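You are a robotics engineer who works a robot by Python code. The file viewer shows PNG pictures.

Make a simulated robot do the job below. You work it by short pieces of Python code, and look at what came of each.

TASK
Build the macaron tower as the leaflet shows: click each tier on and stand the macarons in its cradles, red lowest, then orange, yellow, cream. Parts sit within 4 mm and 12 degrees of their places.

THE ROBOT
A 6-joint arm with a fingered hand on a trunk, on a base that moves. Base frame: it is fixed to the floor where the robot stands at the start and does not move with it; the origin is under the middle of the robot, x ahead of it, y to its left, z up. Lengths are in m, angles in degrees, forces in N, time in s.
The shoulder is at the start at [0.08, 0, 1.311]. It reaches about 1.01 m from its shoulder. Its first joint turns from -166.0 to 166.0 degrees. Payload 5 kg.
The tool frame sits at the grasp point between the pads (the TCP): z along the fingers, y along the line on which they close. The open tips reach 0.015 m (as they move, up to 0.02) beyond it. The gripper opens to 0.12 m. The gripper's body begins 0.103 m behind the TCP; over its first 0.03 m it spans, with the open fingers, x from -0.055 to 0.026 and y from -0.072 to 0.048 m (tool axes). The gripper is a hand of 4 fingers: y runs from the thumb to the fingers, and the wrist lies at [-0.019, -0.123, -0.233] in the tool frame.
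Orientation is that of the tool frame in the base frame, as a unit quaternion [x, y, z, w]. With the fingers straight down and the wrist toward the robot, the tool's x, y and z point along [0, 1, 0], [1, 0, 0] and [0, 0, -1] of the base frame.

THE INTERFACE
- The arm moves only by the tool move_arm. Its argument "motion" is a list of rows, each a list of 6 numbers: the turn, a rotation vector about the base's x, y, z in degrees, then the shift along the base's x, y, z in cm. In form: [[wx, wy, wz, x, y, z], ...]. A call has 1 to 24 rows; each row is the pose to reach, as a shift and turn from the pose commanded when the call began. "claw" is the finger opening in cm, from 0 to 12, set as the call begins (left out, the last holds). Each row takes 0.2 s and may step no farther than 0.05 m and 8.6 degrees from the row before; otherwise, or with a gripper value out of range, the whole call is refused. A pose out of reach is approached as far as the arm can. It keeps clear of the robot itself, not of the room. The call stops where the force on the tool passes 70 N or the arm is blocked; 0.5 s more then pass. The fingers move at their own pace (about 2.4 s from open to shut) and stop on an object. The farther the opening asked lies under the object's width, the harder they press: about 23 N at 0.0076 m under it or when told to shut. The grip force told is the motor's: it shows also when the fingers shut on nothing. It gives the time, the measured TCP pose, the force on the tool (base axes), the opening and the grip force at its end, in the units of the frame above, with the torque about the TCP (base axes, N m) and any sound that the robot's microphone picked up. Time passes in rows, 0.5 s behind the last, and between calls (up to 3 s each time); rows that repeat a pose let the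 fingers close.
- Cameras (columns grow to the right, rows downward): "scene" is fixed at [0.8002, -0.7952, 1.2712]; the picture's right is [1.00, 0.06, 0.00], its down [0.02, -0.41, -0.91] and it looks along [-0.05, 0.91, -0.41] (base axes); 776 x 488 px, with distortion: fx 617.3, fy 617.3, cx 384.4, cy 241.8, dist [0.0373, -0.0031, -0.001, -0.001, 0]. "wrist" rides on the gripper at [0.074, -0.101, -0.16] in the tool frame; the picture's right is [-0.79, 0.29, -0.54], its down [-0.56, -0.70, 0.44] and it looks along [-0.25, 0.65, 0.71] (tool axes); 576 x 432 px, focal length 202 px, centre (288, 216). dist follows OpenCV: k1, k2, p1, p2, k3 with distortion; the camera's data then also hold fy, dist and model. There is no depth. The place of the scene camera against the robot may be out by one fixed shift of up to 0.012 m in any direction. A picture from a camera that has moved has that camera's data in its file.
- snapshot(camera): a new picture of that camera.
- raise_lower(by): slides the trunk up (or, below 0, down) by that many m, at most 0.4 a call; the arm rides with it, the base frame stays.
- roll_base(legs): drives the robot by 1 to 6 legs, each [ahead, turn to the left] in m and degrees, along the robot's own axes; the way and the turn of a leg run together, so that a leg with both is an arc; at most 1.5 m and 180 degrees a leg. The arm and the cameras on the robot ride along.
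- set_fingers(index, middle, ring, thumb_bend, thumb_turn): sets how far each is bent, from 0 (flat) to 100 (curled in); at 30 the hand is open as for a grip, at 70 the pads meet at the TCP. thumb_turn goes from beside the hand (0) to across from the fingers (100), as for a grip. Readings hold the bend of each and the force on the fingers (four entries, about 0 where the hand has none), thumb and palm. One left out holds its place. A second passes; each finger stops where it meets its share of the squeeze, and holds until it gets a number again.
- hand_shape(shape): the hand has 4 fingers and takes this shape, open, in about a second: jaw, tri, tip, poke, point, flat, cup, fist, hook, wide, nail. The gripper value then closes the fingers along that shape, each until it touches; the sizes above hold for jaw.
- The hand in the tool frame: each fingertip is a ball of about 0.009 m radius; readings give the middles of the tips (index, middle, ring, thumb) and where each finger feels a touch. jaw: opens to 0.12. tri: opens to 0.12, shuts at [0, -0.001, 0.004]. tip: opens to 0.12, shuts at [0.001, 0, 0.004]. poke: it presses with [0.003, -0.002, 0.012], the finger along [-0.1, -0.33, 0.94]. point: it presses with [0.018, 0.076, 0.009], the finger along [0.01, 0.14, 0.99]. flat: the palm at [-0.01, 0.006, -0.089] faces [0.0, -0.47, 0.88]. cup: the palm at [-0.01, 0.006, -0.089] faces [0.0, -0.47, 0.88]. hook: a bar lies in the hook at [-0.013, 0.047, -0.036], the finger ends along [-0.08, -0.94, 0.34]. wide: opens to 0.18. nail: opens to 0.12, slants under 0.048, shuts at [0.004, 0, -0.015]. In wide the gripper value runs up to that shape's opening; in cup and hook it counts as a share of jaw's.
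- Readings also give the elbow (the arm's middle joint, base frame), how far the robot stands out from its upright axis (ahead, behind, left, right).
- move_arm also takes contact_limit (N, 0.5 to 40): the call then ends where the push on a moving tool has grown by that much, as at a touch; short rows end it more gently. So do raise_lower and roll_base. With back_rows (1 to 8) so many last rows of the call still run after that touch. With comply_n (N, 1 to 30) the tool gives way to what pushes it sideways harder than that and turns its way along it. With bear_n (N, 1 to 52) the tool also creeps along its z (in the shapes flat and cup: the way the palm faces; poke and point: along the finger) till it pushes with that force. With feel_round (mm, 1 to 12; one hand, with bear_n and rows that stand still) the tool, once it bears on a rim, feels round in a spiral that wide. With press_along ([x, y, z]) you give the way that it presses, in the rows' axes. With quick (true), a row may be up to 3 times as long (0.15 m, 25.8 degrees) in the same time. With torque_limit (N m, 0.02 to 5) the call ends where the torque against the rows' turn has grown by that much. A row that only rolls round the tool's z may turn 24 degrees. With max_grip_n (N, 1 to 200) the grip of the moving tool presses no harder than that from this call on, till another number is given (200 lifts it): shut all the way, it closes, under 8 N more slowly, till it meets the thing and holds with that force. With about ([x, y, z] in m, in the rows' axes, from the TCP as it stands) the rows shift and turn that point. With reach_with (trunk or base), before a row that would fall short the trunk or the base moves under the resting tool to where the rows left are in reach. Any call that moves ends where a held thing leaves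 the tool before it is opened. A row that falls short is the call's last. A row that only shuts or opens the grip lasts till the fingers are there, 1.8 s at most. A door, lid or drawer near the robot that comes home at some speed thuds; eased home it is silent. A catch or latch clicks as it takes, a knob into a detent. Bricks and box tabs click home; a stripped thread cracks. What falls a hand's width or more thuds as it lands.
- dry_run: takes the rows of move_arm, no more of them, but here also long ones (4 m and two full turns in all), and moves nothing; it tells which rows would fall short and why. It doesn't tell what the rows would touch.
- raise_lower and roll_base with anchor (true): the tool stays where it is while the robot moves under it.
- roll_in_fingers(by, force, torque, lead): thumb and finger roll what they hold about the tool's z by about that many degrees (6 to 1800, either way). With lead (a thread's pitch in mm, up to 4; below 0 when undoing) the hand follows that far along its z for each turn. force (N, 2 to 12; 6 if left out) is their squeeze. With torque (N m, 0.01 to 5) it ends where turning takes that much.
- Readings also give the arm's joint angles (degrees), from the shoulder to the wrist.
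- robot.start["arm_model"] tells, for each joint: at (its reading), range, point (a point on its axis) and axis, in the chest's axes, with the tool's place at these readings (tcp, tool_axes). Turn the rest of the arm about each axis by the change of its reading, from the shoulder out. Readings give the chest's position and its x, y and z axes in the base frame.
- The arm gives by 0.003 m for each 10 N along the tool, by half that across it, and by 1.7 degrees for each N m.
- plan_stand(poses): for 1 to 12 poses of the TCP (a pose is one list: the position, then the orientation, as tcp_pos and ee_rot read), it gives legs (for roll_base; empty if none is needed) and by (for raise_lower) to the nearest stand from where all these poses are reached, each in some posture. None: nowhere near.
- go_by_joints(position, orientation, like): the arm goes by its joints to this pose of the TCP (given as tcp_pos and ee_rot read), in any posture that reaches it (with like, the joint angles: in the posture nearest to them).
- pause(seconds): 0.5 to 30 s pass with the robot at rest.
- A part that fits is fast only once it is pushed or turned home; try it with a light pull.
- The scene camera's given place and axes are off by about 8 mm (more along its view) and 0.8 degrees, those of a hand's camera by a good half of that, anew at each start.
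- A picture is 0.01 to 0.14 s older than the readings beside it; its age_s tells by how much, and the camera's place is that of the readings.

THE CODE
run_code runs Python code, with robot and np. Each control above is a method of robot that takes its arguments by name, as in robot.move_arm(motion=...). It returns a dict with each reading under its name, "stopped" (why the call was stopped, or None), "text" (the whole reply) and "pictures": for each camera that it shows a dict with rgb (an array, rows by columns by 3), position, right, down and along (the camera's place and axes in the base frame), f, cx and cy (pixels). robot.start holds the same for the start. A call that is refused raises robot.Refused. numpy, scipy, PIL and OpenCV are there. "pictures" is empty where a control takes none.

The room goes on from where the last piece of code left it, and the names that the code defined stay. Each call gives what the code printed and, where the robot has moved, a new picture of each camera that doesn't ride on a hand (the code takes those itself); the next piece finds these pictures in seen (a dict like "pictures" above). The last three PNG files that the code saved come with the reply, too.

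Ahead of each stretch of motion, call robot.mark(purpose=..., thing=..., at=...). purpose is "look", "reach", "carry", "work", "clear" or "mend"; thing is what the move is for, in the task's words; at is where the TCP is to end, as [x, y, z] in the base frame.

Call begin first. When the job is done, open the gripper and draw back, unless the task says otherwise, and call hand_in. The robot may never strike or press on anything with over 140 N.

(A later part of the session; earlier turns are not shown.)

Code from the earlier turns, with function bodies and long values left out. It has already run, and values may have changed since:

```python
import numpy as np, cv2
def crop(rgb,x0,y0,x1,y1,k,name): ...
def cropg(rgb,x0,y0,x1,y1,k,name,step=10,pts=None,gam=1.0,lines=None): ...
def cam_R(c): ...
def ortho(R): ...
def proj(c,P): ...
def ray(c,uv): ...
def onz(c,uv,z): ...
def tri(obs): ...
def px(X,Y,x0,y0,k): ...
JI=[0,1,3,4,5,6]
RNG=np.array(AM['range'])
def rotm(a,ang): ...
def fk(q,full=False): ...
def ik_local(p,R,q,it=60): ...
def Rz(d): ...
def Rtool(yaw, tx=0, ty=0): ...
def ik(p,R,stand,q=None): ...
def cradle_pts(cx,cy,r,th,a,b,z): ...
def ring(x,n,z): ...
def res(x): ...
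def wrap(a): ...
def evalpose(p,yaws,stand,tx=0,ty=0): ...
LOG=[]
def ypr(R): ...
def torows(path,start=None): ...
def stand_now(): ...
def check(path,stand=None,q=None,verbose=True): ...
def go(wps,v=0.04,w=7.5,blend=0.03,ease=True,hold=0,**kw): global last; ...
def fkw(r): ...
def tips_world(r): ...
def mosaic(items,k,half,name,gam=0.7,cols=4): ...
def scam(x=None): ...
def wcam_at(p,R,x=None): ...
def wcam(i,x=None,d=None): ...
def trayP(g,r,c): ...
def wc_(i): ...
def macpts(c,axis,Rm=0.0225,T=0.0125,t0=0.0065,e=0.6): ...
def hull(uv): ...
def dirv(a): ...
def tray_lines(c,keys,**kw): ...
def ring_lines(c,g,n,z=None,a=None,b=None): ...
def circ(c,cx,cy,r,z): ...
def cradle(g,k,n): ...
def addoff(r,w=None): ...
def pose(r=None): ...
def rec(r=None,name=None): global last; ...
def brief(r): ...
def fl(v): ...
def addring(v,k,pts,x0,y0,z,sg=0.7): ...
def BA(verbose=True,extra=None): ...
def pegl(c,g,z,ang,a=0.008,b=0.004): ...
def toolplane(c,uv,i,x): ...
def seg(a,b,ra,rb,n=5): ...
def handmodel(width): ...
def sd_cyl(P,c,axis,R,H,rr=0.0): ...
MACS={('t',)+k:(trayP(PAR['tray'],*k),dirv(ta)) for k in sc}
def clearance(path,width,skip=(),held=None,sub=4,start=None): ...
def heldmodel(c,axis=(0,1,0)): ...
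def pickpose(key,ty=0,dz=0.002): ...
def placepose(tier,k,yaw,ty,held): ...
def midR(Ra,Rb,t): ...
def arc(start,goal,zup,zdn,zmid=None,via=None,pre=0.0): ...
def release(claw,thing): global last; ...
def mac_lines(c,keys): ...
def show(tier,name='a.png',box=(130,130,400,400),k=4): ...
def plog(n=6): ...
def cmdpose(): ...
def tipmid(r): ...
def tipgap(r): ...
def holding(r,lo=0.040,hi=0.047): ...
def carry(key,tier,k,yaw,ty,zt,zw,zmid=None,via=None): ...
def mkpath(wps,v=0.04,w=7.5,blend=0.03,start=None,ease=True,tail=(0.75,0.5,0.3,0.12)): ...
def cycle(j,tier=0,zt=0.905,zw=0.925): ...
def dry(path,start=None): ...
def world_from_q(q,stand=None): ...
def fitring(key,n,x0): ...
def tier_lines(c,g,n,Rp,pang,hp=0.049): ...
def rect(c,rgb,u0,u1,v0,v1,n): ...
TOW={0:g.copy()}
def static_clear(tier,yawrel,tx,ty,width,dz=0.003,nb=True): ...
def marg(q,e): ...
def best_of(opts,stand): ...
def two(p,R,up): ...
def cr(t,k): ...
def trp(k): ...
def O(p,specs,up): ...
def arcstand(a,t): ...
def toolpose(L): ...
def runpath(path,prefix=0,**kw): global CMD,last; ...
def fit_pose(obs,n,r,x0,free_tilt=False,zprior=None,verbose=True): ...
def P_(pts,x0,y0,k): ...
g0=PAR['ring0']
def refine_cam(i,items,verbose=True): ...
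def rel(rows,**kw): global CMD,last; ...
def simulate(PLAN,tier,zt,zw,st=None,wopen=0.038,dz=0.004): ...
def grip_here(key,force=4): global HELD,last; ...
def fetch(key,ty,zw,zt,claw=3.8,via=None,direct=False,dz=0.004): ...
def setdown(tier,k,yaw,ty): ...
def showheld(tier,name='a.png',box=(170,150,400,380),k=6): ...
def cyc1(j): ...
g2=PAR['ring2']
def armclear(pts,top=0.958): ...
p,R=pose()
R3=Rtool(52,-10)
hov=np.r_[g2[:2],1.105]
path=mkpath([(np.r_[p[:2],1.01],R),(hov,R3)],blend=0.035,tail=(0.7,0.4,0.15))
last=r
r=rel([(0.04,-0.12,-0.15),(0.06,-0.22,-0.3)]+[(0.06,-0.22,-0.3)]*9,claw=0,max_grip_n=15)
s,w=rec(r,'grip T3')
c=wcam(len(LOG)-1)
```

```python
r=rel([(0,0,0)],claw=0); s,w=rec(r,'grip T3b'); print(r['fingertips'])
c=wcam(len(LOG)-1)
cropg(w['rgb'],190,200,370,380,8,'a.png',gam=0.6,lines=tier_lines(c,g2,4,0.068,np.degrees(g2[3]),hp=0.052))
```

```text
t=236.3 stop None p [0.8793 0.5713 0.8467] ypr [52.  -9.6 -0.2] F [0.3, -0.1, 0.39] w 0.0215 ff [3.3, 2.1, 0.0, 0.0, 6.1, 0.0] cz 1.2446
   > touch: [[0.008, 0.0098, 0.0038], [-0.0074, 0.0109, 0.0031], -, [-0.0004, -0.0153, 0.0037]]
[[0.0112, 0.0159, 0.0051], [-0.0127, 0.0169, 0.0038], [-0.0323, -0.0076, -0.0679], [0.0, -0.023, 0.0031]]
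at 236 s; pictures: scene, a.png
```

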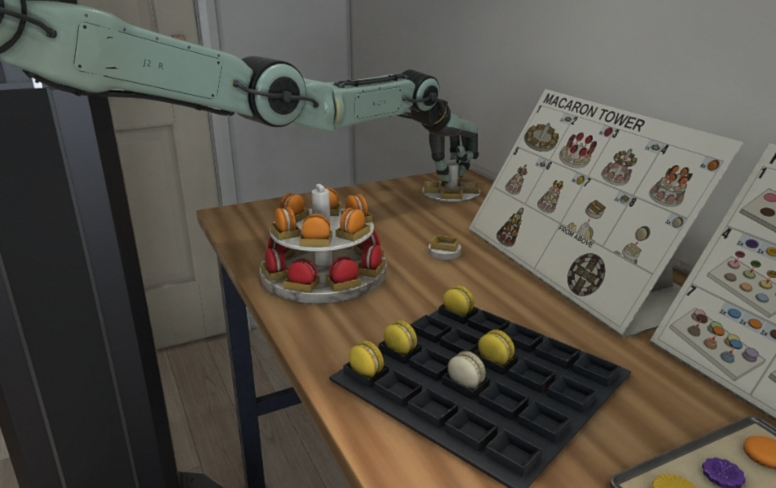

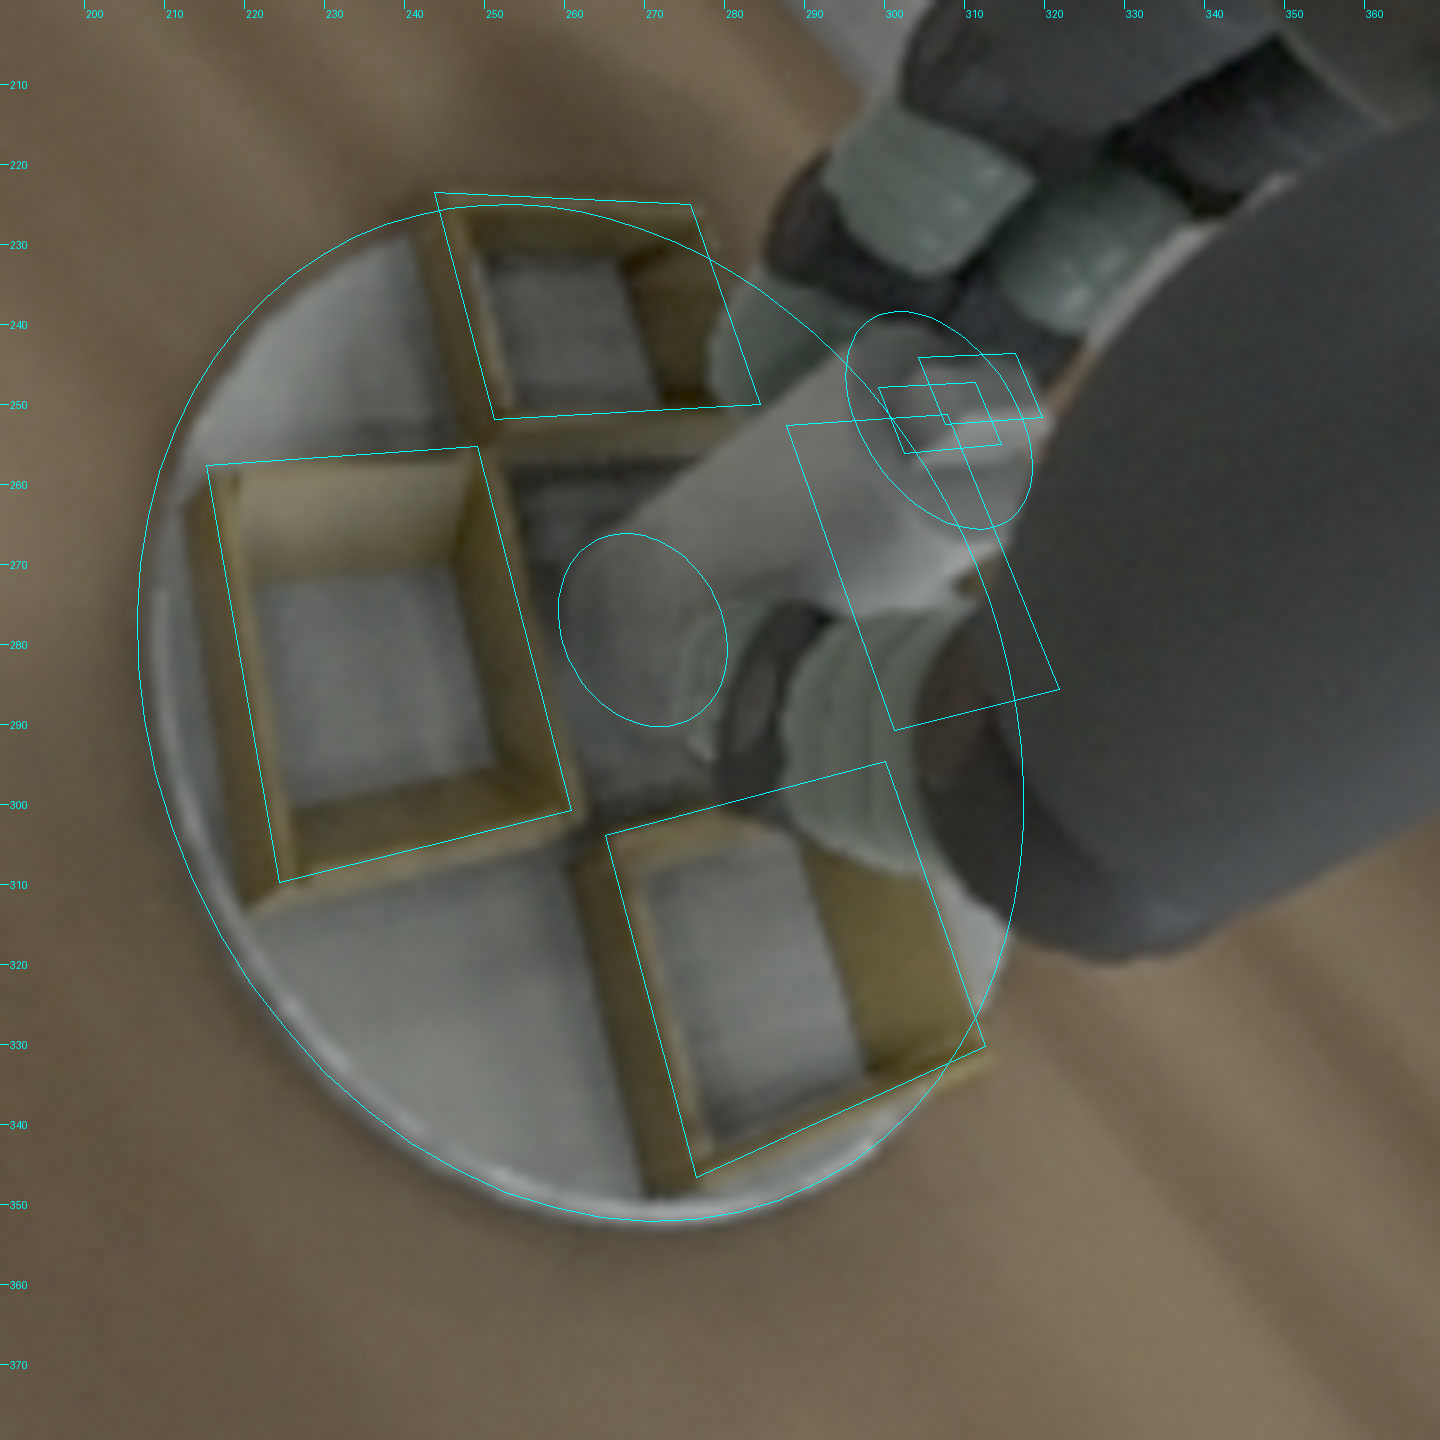

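```python
p,R=pose(); T3b=np.array([0.8790,0.5708,0.802]); TB=R.T@(T3b-p); RT=R.T@Rz(89.3)
g1t=TOW[1]; PEG=np.r_[g1t[:2],0.9504]
Rg=Rz(np.degrees(g1t[3]))@RT.T; seat=PEG-Rg@TB; print(seat,ypr(Rg))
robot.mark(purpose='carry',thing='third tier',at=fl(seat))
r=robot.raise_lower(by=0.215); last=r; CMD=None; brief(r); s,w=rec(r,'T3 lifted'); print(r['fingertips'])
c=wcam(len(LOG)-1); p,R=pose(); b=p+R@TB; Tn=np.array([b[0],b[1],0.044,np.radians(89.3),0.0229,0.0176,b[2]+0.016])
cropg(w['rgb'],190,200,370,380,8,'a.png',gam=0.6,lines=tier_lines(c,Tn,4,0.068,89.3,hp=0.052))
```

```text
[0.644  0.1506 0.9951] (np.float64(-6.949918345642423), np.float64(-9.57584369806699), np.float64(-0.22203313390643806))
t=239.6 stop None p [0.8796 0.5719 1.0612] ypr [52.  -9.6 -0.2] F [-0.1, 0.4, -1.5] w 0.0178 ff [7.0, 6.1, 0.0, 0.0, 13.1, 0.0] cz 1.4602
   > touch: [[0.0076, 0.0098, 0.0039], [-0.007, 0.01, 0.0033], -, [-0.0004, -0.0155, 0.0039]]
[[0.0101, 0.0149, 0.0052], [-0.0126, 0.0153, 0.0043], [-0.0332, -0.0053, -0.0768], [0.0, -0.023, 0.0031]]
at 240 s; pictures: scene, a.png
```

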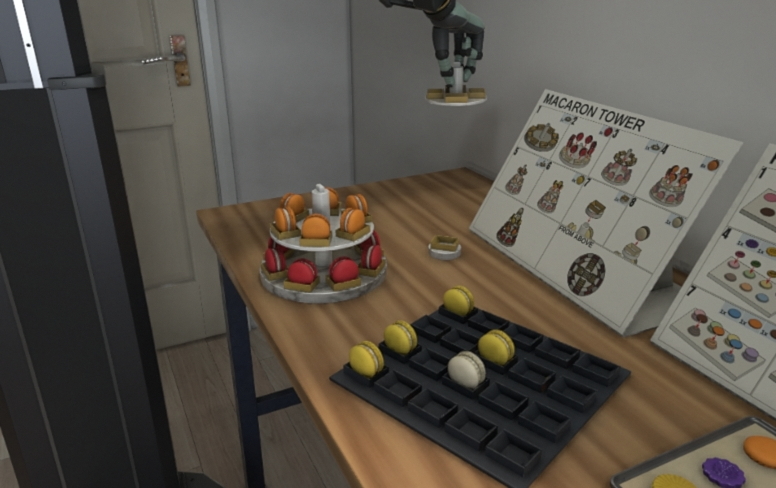

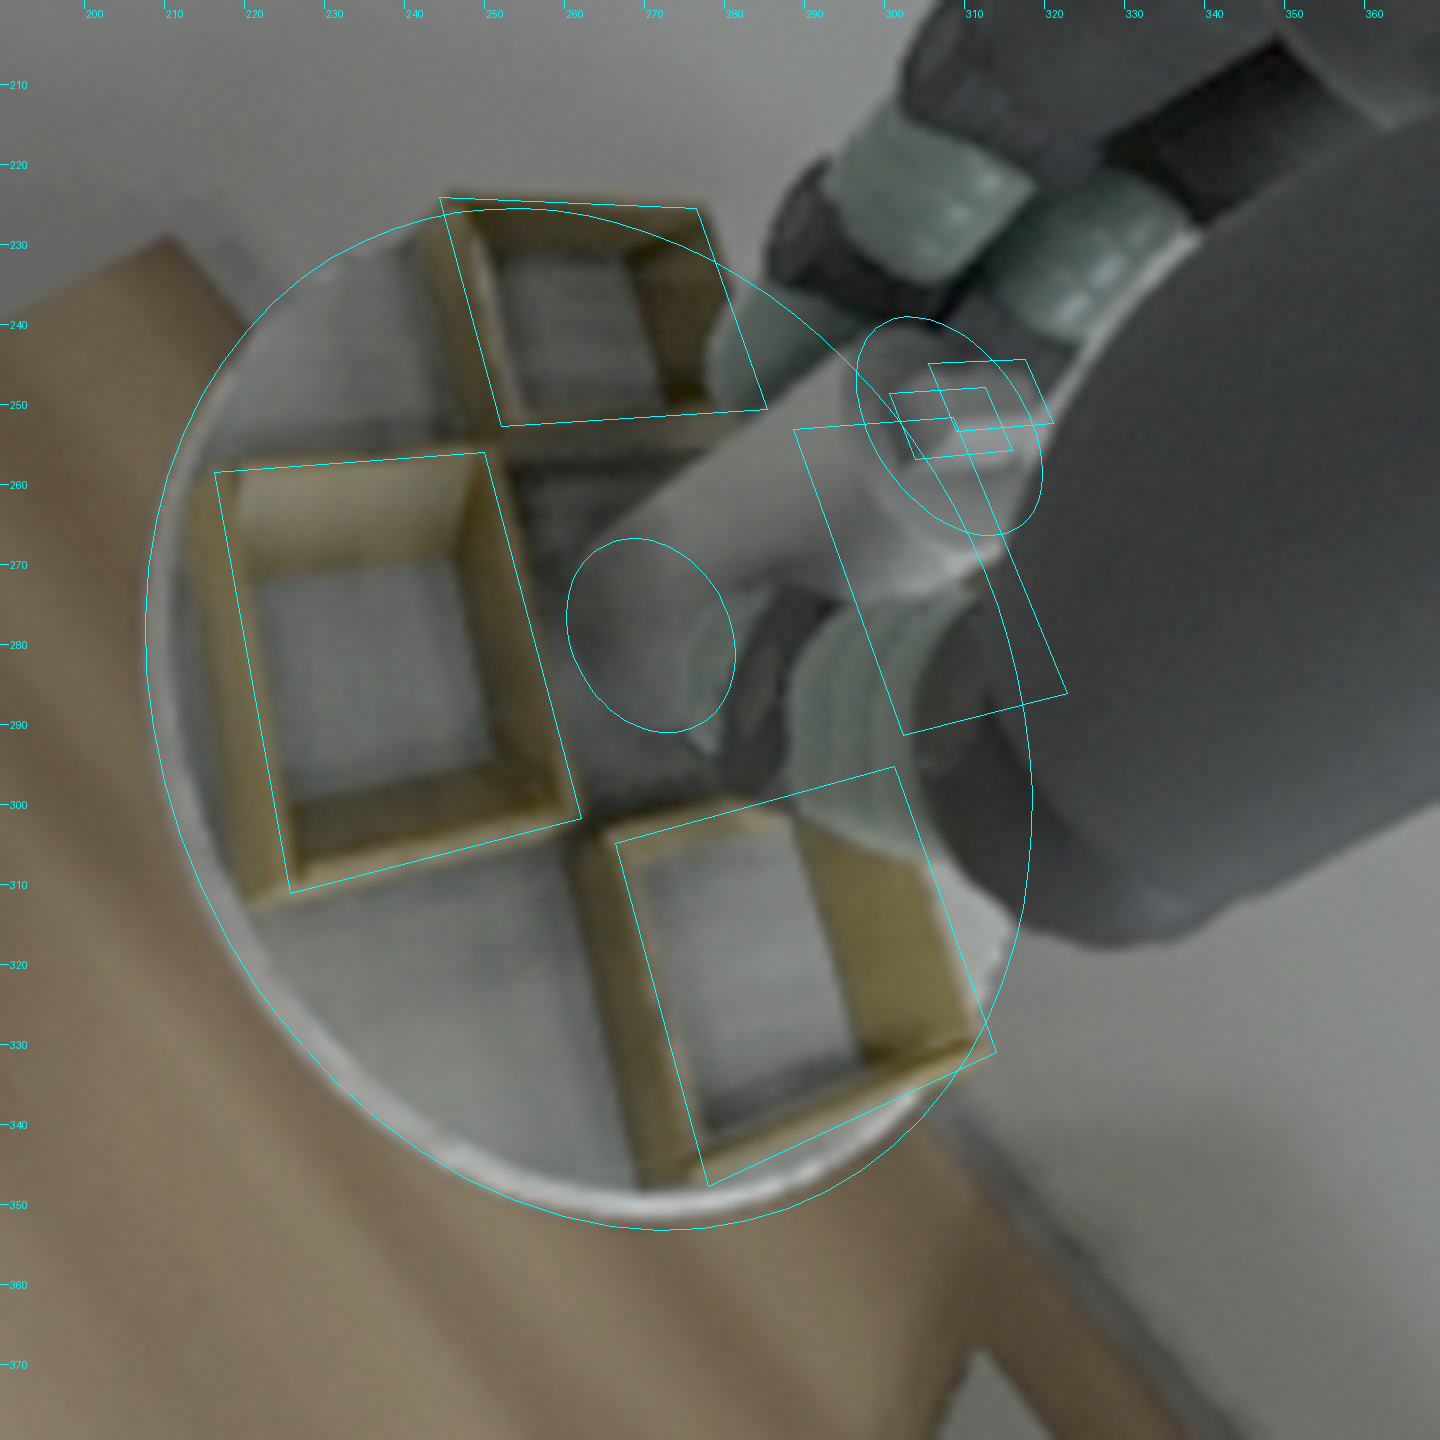

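```python
path=mkpath([(seat+[0,0,0.045],Rg),(seat+[0,0,0.014],Rg)],v=0.035,blend=0.02); check(path)
r=runpath(path); s,w=rec(r,'T3 hover'); print(r['fingertips']); plog(1)
p,R=pose(); b=p+R@TB; Tn=np.array([b[0],b[1],0.044,g1t[3],0.0229,0.0176,b[2]+0.016]); print(Tn)
c=wcam(len(LOG)-1)
cropg(w['rgb'],150,200,350,400,7,'a.png',gam=0.6)
cropg(s['rgb'],250,130,400,280,10,'b.png',gam=0.7)
cropg(w['rgb'],150,200,350,400,7,'c.png',gam=0.6,lines=tier_lines(c,Tn,4,0.067,np.degrees(Tn[3]),hp=0.052)+ring_lines(c,g1t,6)+ring_lines(c,g0,8))
```

```text
rows 18 margin 14.1 elbow z 1.051 err 0.0001 max dq 16.3 q [-115.   -5.  131.  -38.  -95.   44.]
t=243.7 stop None p [0.6431 0.1503 1.0102] ypr [-7.  -9.7 -0.2] F [-0.7, -0.5, -1.8] w 0.0189 ff [8.1, 7.0, 0.1, 0.1, 13.9, 0.0] cz 1.461
   > touch: [[0.0089, 0.0105, 0.0046], [-0.0065, 0.0117, 0.0032], -, [0.0003, -0.0159, 0.0043]]
[[0.0113, 0.0162, 0.004], [-0.0109, 0.0157, 0.0038], [-0.0332, -0.0053, -0.0768], [0.0005, -0.0213, 0.0036]]
82 T3 hover   est [0.643  0.1503 1.0102] fk [0.6426 0.1498 1.0109] | cam-fk [0.4 0.3 0.2] tcp-fk [-0.7 -0.4  0. ] [-6.92 -9.55 -0.13] [-7.   -9.66 -0.2 ] [-115.1, -4.9, 0.0, 130.8, -38.4, -95.3, 43.5]
[0.6426 0.1502 0.044  0.5305 0.0229 0.0176 0.9814]
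at 244 s; pictures: scene, a.png, b.png, c.png
```

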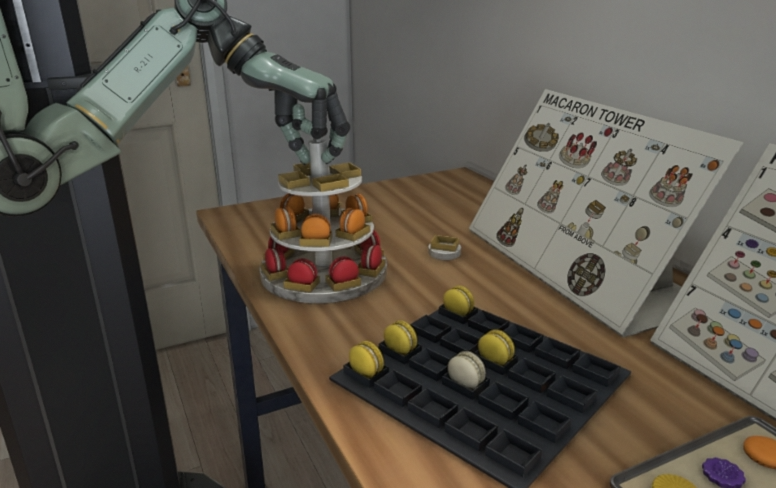

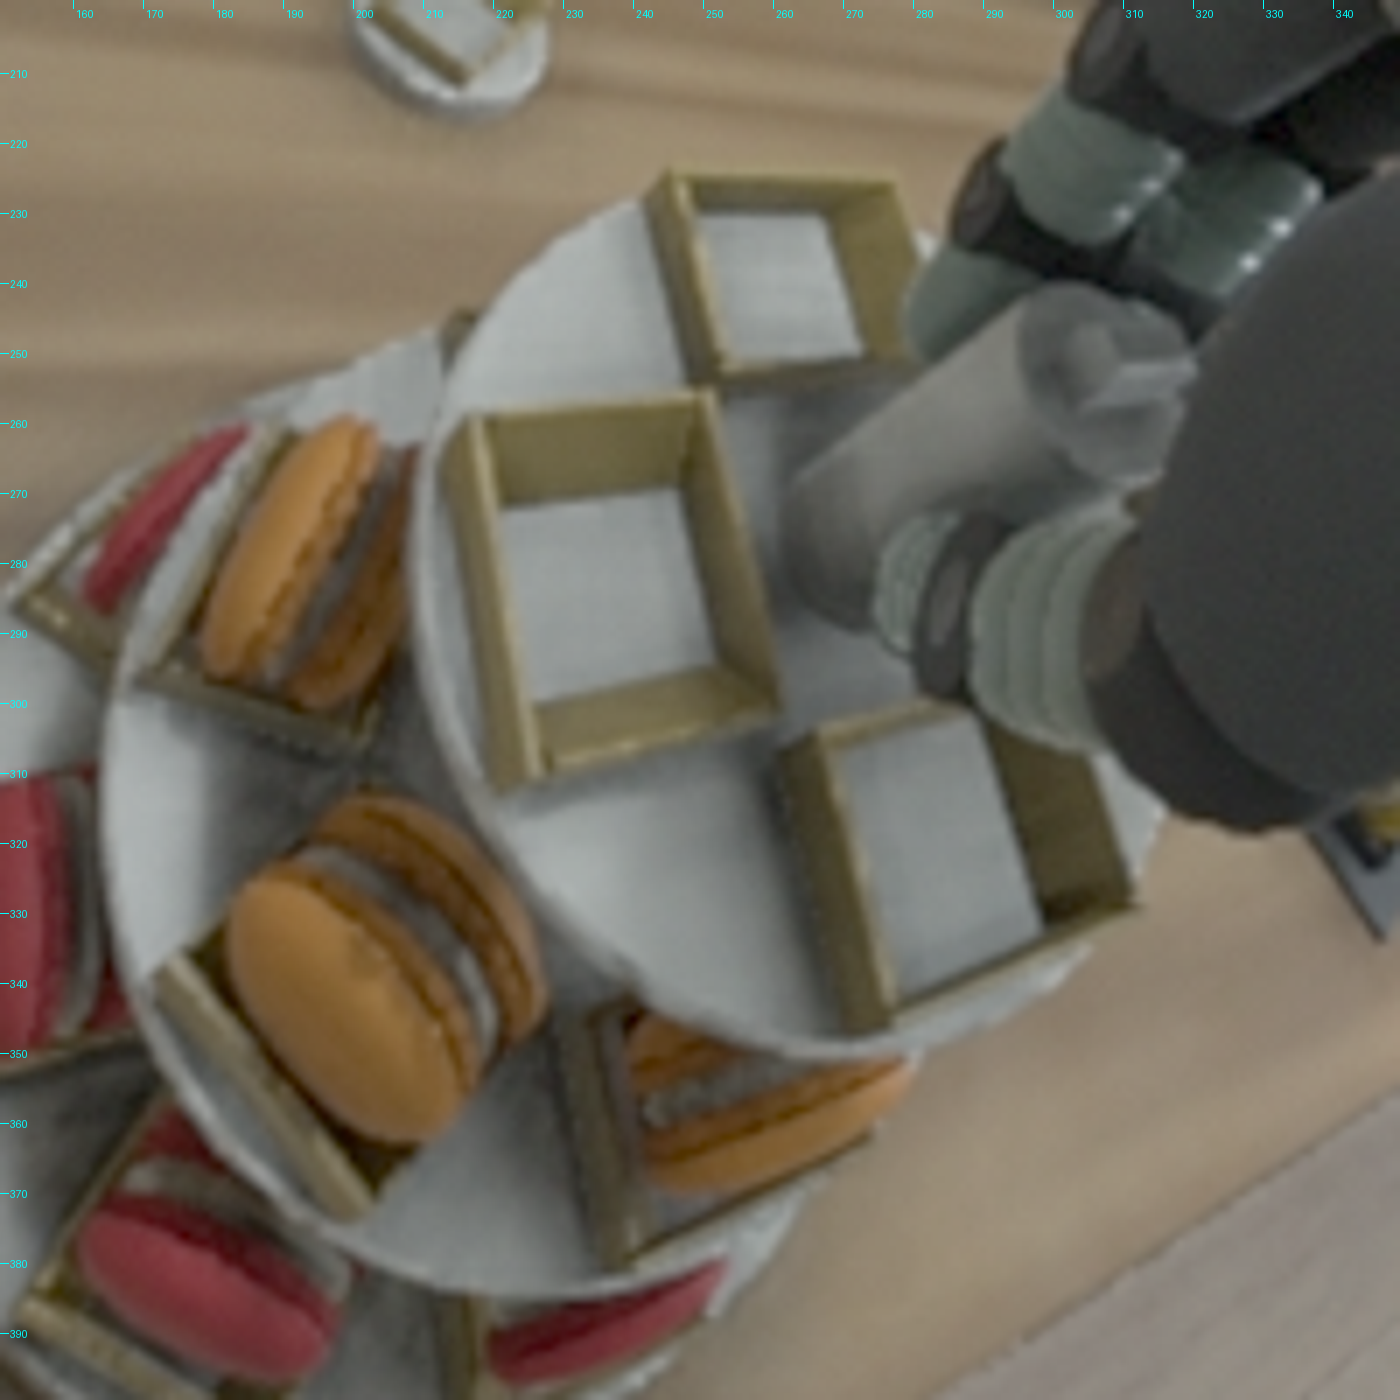

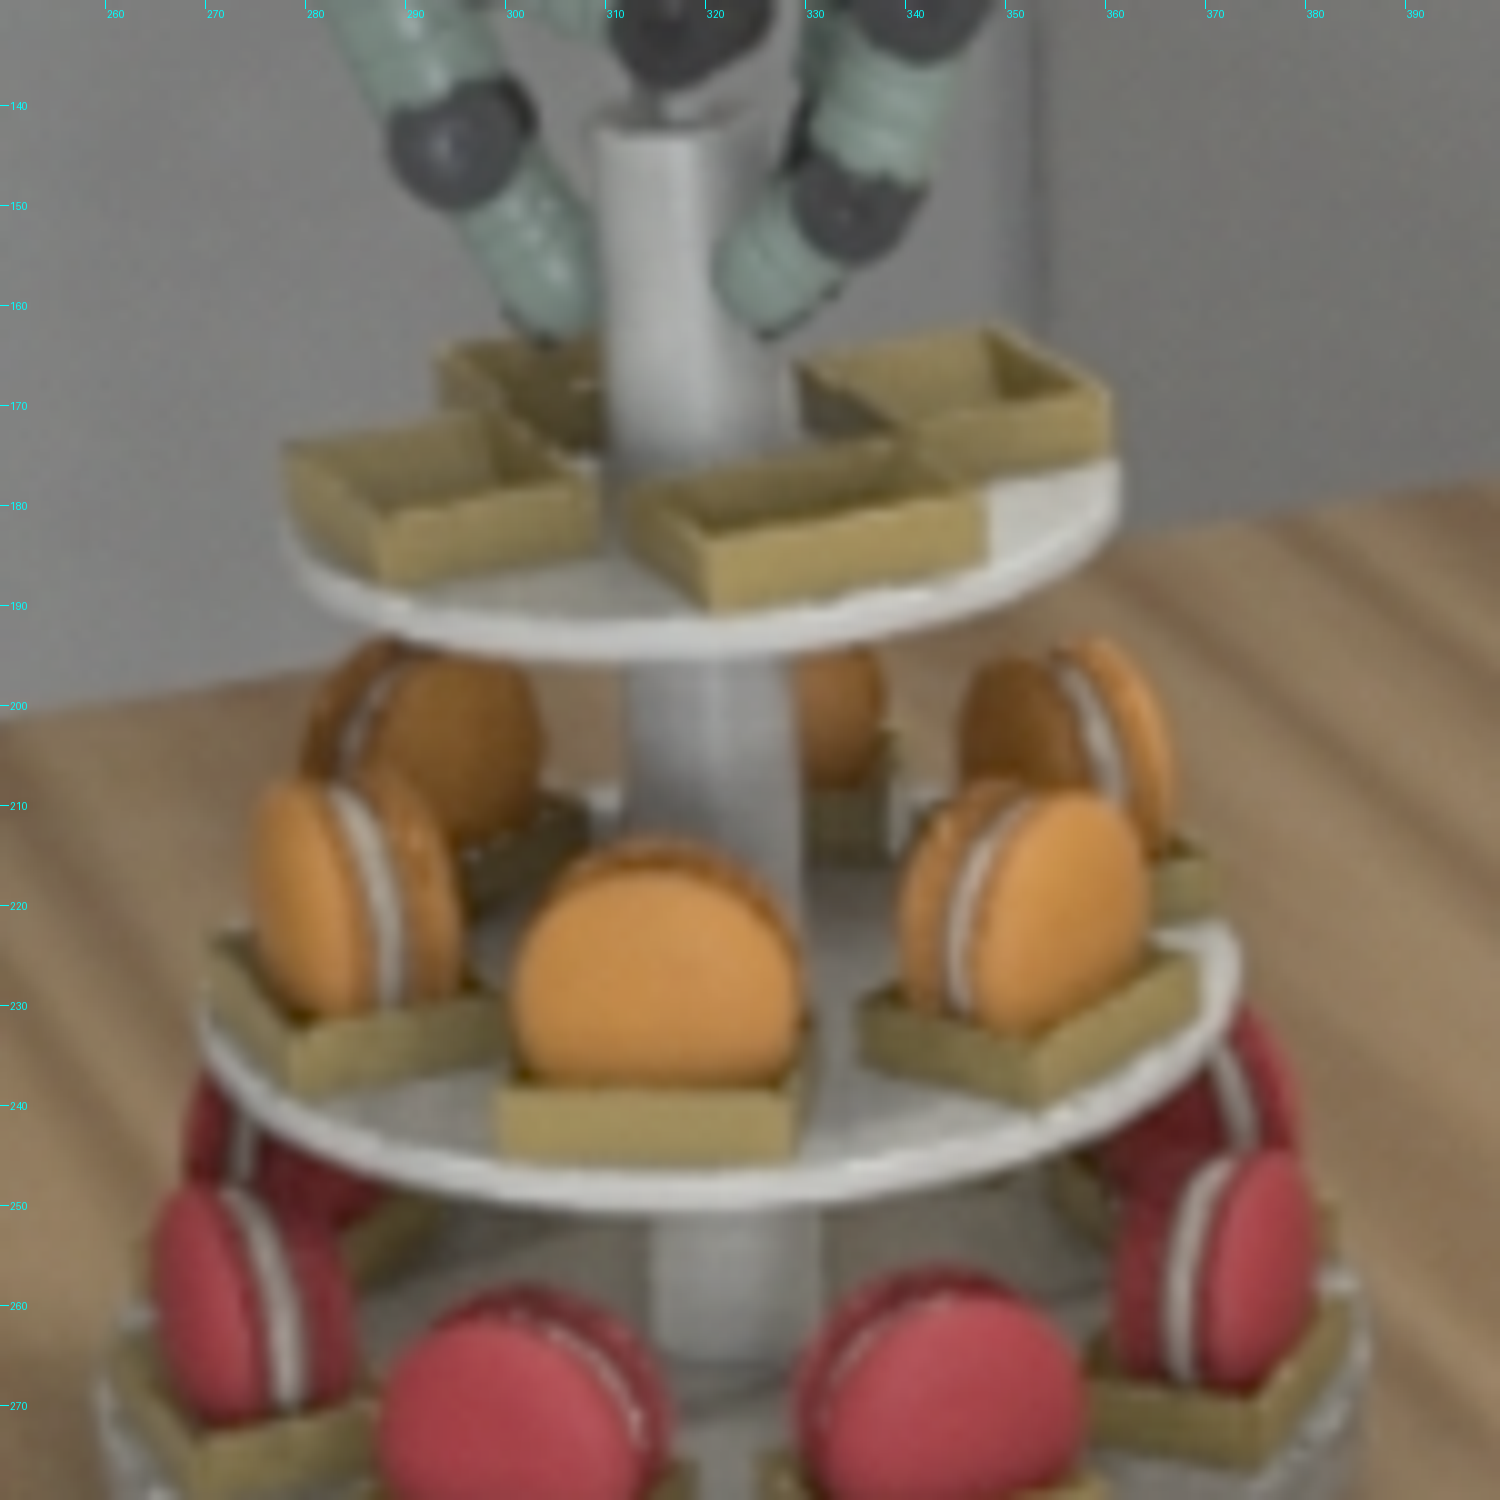

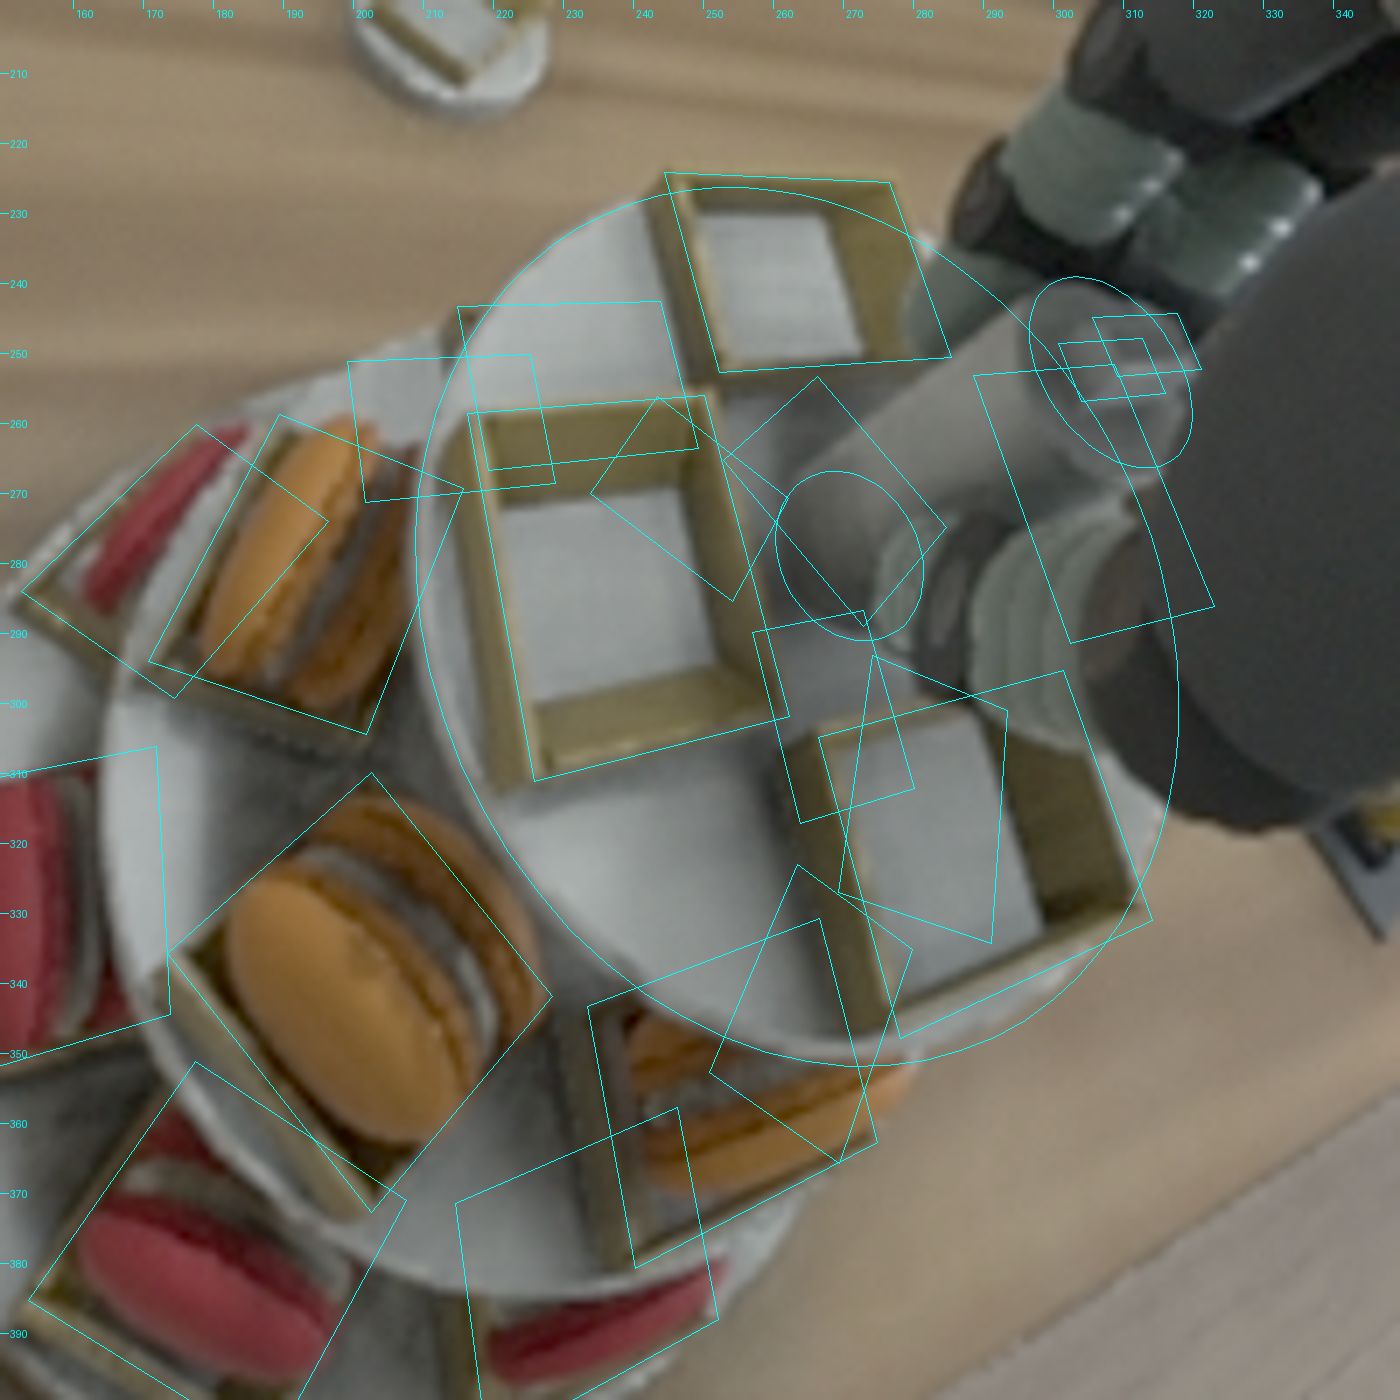

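```python
import time
i=len(LOG)-1; print(i,LOG[i]['name'])
T2=P_([(275,420),(143,665),(368,740),(168,962),(370,1215),(635,1268),(872,1138)],150,200,7)
B0=P_([(18,598),(25,1303)],150,200,7)
d=refine_cam(i,[(ring(TOW[1],6,TOW[1][6]),T2),(ring(TOW[0],8,TOW[0][6]),B0)])
cw=wcam(i,d=d); cs=scam(); cs['rgb']=LOG[i]['s']['rgb']
W3=P_([(670,170),(893,178),(722,372),(468,412),(712,388),(782,712),(532,778),(818,735),(893,1025),(1140,908)],150,200,7)
S3=P_([(278,440),(488,412),(600,478),(385,515),(628,485),(712,538),(992,495),(792,362),(995,322),(1112,388),(435,345)],250,130,10)
x,Rm_=fit_pose([(cw,W3),(cs,S3)],4,0.044,[0.6426,0.1502,0.9814,0.5305],free_tilt=True)
x1,_=fit_pose([(cw,W3)],4,0.044,[0.6426,0.1502,0.9814,0.5305],free_tilt=True)
x2,_=fit_pose([(cs,S3)],4,0.044,[0.6426,0.1502,0.9814,0.5305],free_tilt=True)
L=ring([0,0,0.044,0,0.0229,0.0176],4,0.0)@Rm_.T+x[:3]
def ql(c,L): return [proj(c,L[[4*k,4*k+1,4*k+2,4*k+3,4*k]]) for k in range(len(L)//4)]
cropg(LOG[i]['w']['rgb'],150,200,350,400,6,'a.png',gam=0.7,step=20,lines=ql(cw,L)+ring_lines(cw,TOW[1],6),pts=W3+T2)
cropg(LOG[i]['s']['rgb'],250,110,380,240,9,'b.png',gam=0.8,step=20,lines=ql(cs,L)+ring_lines(cs,TOW[1],6),pts=S3)
print(TB,ypr(RT),PEG,seat,np.degrees(g1t[3]))
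```

```text
82 T3 hover
tool corr [ 0.256  -0.0769  0.6201] [ 0.0021 -0.0143 -0.0526] rms 0.6208537802028455
fit [0.6443 0.1499 0.9815] yaw 30.48 tilt [-0.7683 -1.7   ] sd [0.2037 0.2455 0.2603] [0.2213 0.4126 0.3456] rms 0.75
fit [0.6449 0.1493 0.9799] yaw 30.53 tilt [-0.061  -1.9372] sd [0.4677 0.4216 0.7662] [0.3245 0.765  0.6261] rms 0.64
fit [0.6453 0.1444 0.9835] yaw 30.95 tilt [-1.1068 -1.4144] sd [1.1975 6.793  2.2282] [0.4553 0.4873 0.4514] rms 0.53
[ 0.0001 -0.0079  0.044 ] (np.float64(-37.719696583528936), np.float64(6.017901540129553), np.float64(7.465642635271512)) [0.6435 0.1505 0.9504] [0.644  0.1506 0.9951] 30.395393893404847
at 244 s; pictures: a.png, b.png
```

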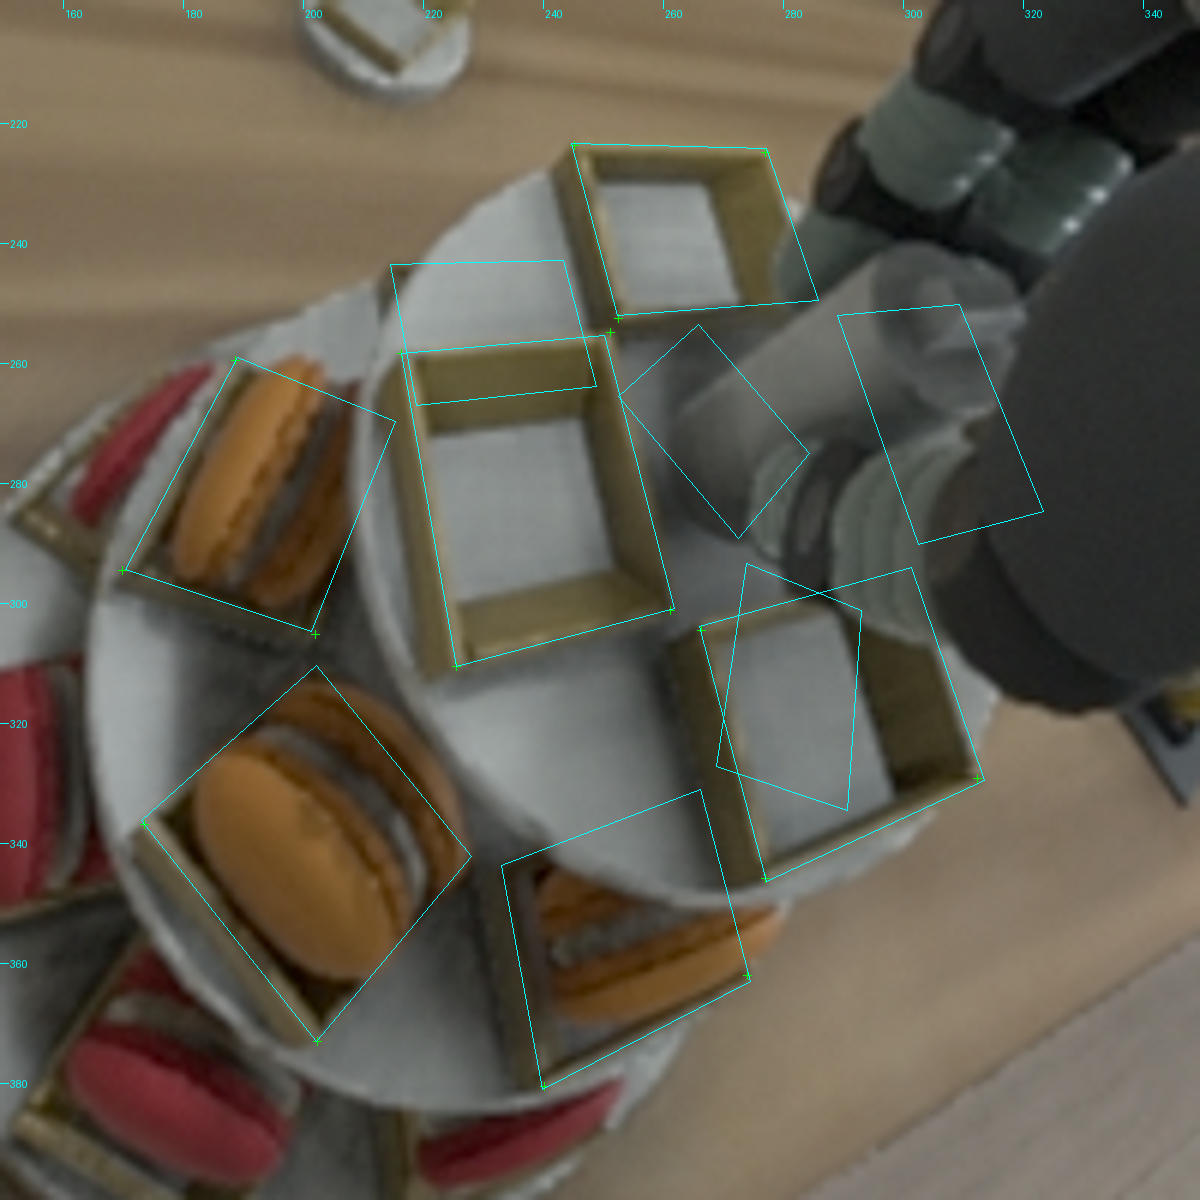

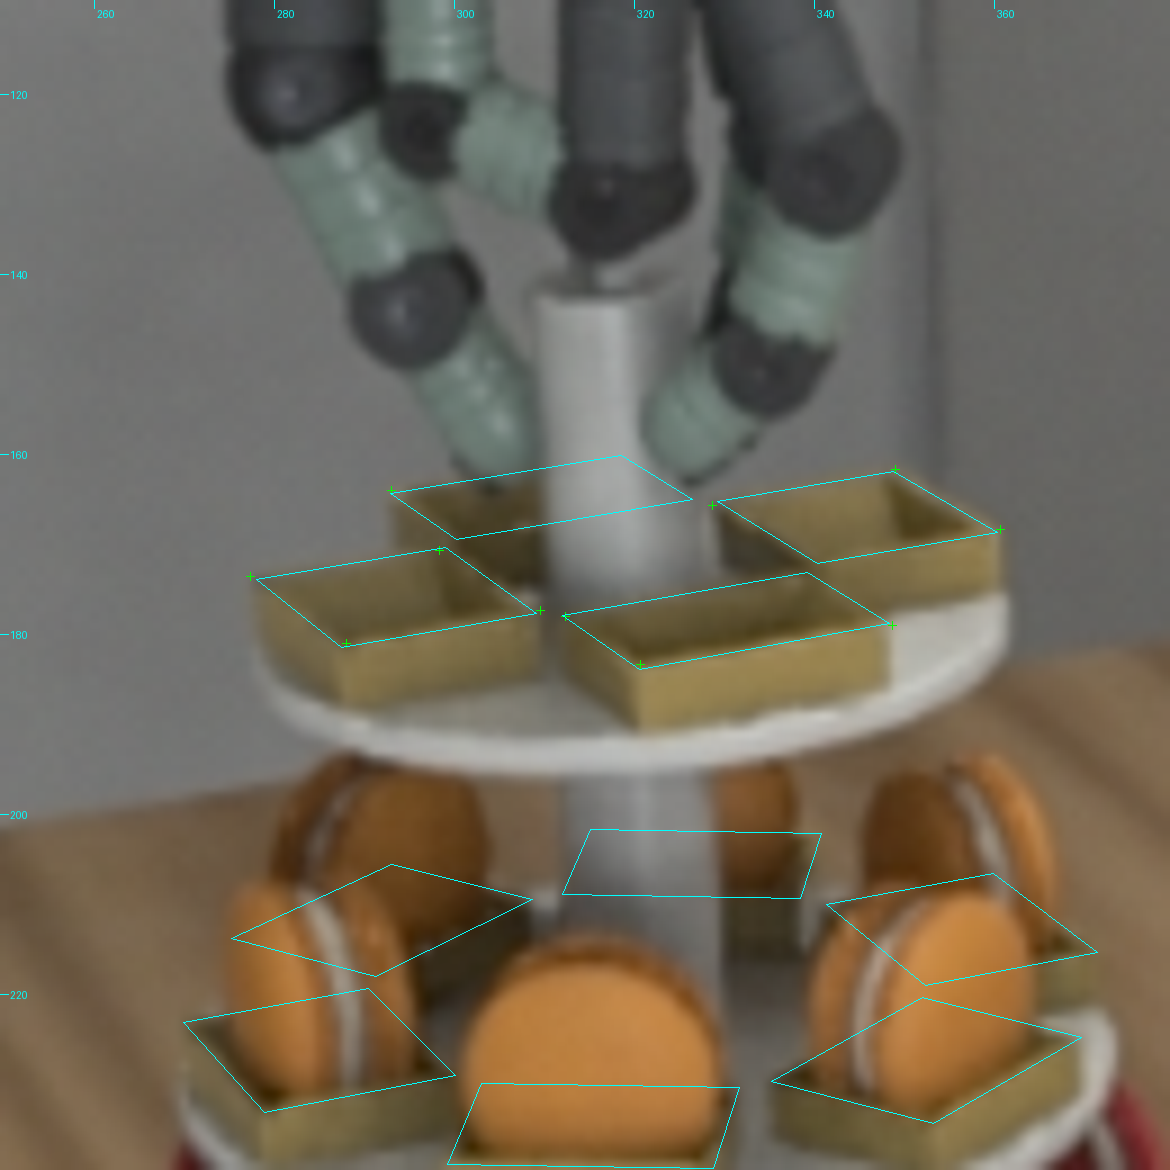

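```python
p,R=pose(); b=x[:3]-0.016*Rm_[:,2]; TB=R.T@(b-p); RT=R.T@Rm_; Rg=Rz(np.degrees(g1t[3]))@RT.T; seat=PEG-Rg@TB
print(b,TB,seat,ypr(Rg),p)
robot.mark(purpose='work',thing='third tier',at=fl(seat))
r=runpath([(seat+[0,0,dz],Rg) for dz in (0.010,0.005,0.0,-0.003,-0.005,-0.007)],contact_limit=10)
s,w=rec(r,'T3 press'); print(pose()[0]-seat)
cropg(s['rgb'],250,110,380,260,7,'b.png',gam=0.8,step=20,lines=ring_lines(scam(),np.r_[PEG[:2],0.044,g1t[3],0.0229,0.0176,0.9664],4))
```

```text
[0.6448 0.1497 0.9655] [-0.0002 -0.0057  0.0444] [0.6431 0.1505 0.9951] (np.float64(-7.047522250502394), np.float64(-7.888184594028407), np.float64(0.381857433475842)) [0.643  0.1503 1.0102]
t=245.7 stop stopped in row 6: the force on the tool changed by as much as was asked; the commanded pose now lies on the row's line, as far along as the tool got p [0.6428 0.151  0.9954] ypr [-6.9 -8.2  0.8] F [0.6, -0.1, 1.2] w 0.019 ff [8.2, 7.1, 0.1, 0.0, 13.6, 0.0] cz 1.4609
   > touch: [[0.0087, 0.0111, 0.0034], [-0.0073, 0.0108, 0.0031], -, [0.0, -0.015, 0.0038]]
   > heard: snap
   > stopped in row 6: the force on the tool changed by as much as was asked; the commanded pose now lies on the row's line, as far along as the tool got
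[-0.0003  0.0005  0.0003]
at 246 s; pictures: scene, b.png
```

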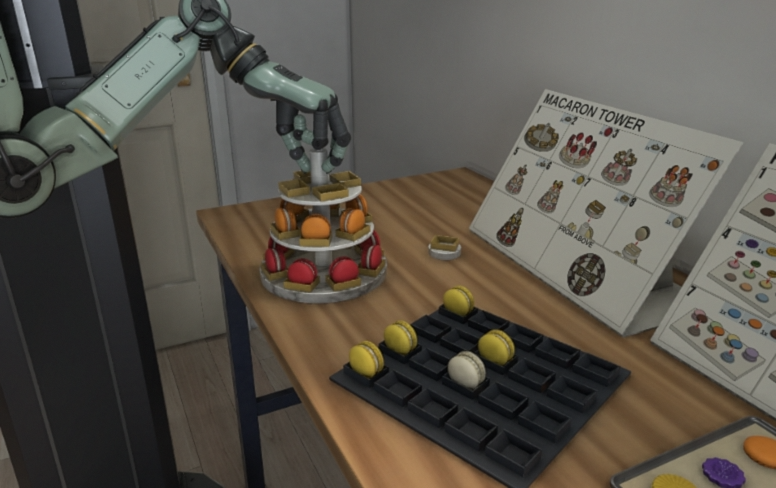

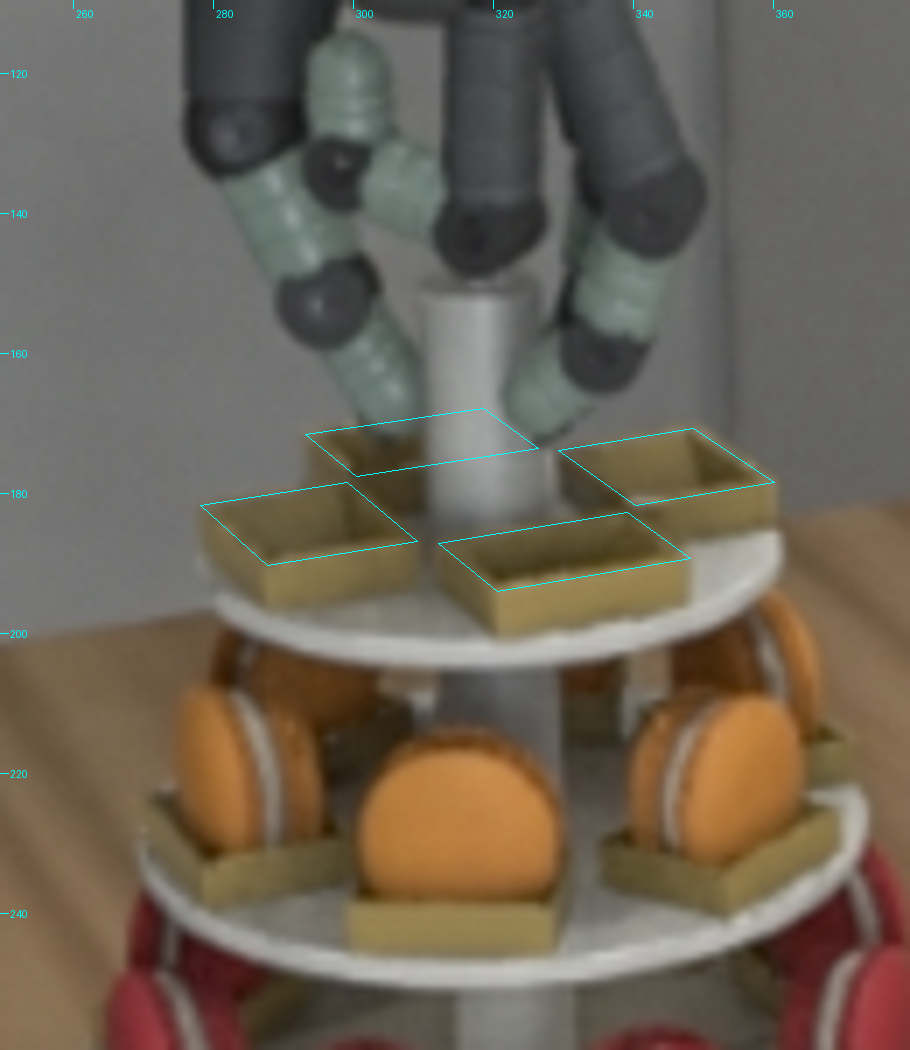

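```python
p0_=pose()[0].copy()
robot.mark(purpose='work',thing='third tier',at=fl(p0_+[0,0,0.002]))
r=rel([(0,0,0.1),(0,0,0.2),(0,0,0.2),(0,0,0.2)])
print((pose()[0]-p0_)*1e3, r['force'], r.get('mean force'))
```

```text
t=246.5 stop None p [0.6425 0.1509 0.9957] ypr [-6.9 -7.8  0.2] F [0.25, -0.11, -4.87] w 0.019 ff [7.8, 6.6, 0.1, 0.0, 13.2, 0.0] cz 1.461
   > touch: [[0.0086, 0.0107, 0.0034], [-0.0064, 0.0107, 0.0038], -, [-0.0001, -0.014, 0.0034]]
[-0.277  -0.0476  0.2599] [-0.2, 0.0, -5.1] [0.25, -0.11, -4.87]
at 247 s; pictures: scene
```

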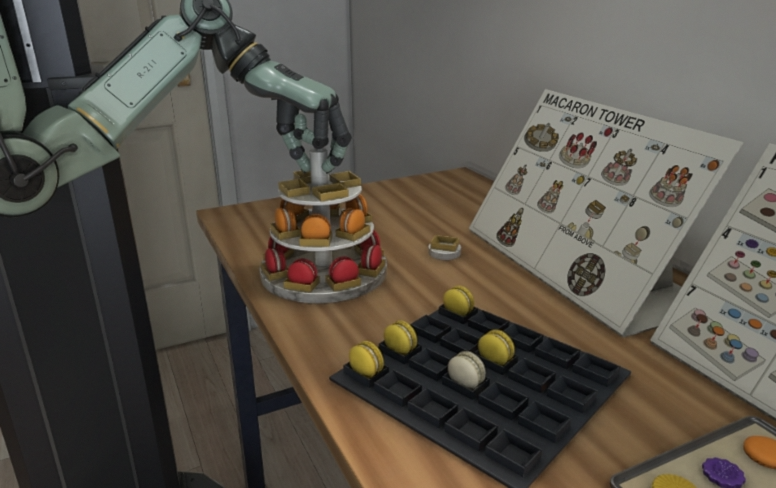

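```python
robot.mark(purpose='clear',thing='third tier',at=fl(pose()[0]-[0,0,0.001]))
r=rel([(0,0,-0.12),(0,0,-0.12),(0,0,-0.12),(0,0,-0.12)],claw=5)
s,w=rec(r,'T3 open')
print(RNG,JI,stand_now()); print(r['fingertips'])
```

```text
t=247.8 stop None p [0.6428 0.1513 0.9958] ypr [-6.9 -7.9  0.2] F [-0.07, -0.09, 0.08] w 0.0474 ff [0.0, 0.0, 0.0, 0.1, 0.2, 0.0] cz 1.461
[[-164.  164.]
 [ -66.  124.]
 [   0.    0.]
 [   2.  147.]
 [-164.  164.]
 [-115.  115.]
 [-172.  172.]] [0, 1, 3, 4, 5, 6] (0.2564, -0.0123, np.float64(-64.04224750441526), 1.461)
[[0.0106, 0.0332, 0.0039], [-0.0112, 0.0324, 0.0039], [-0.0325, -0.0069, -0.0707], [0.0, -0.0351, 0.003]]
at 248 s; pictures: scene
```

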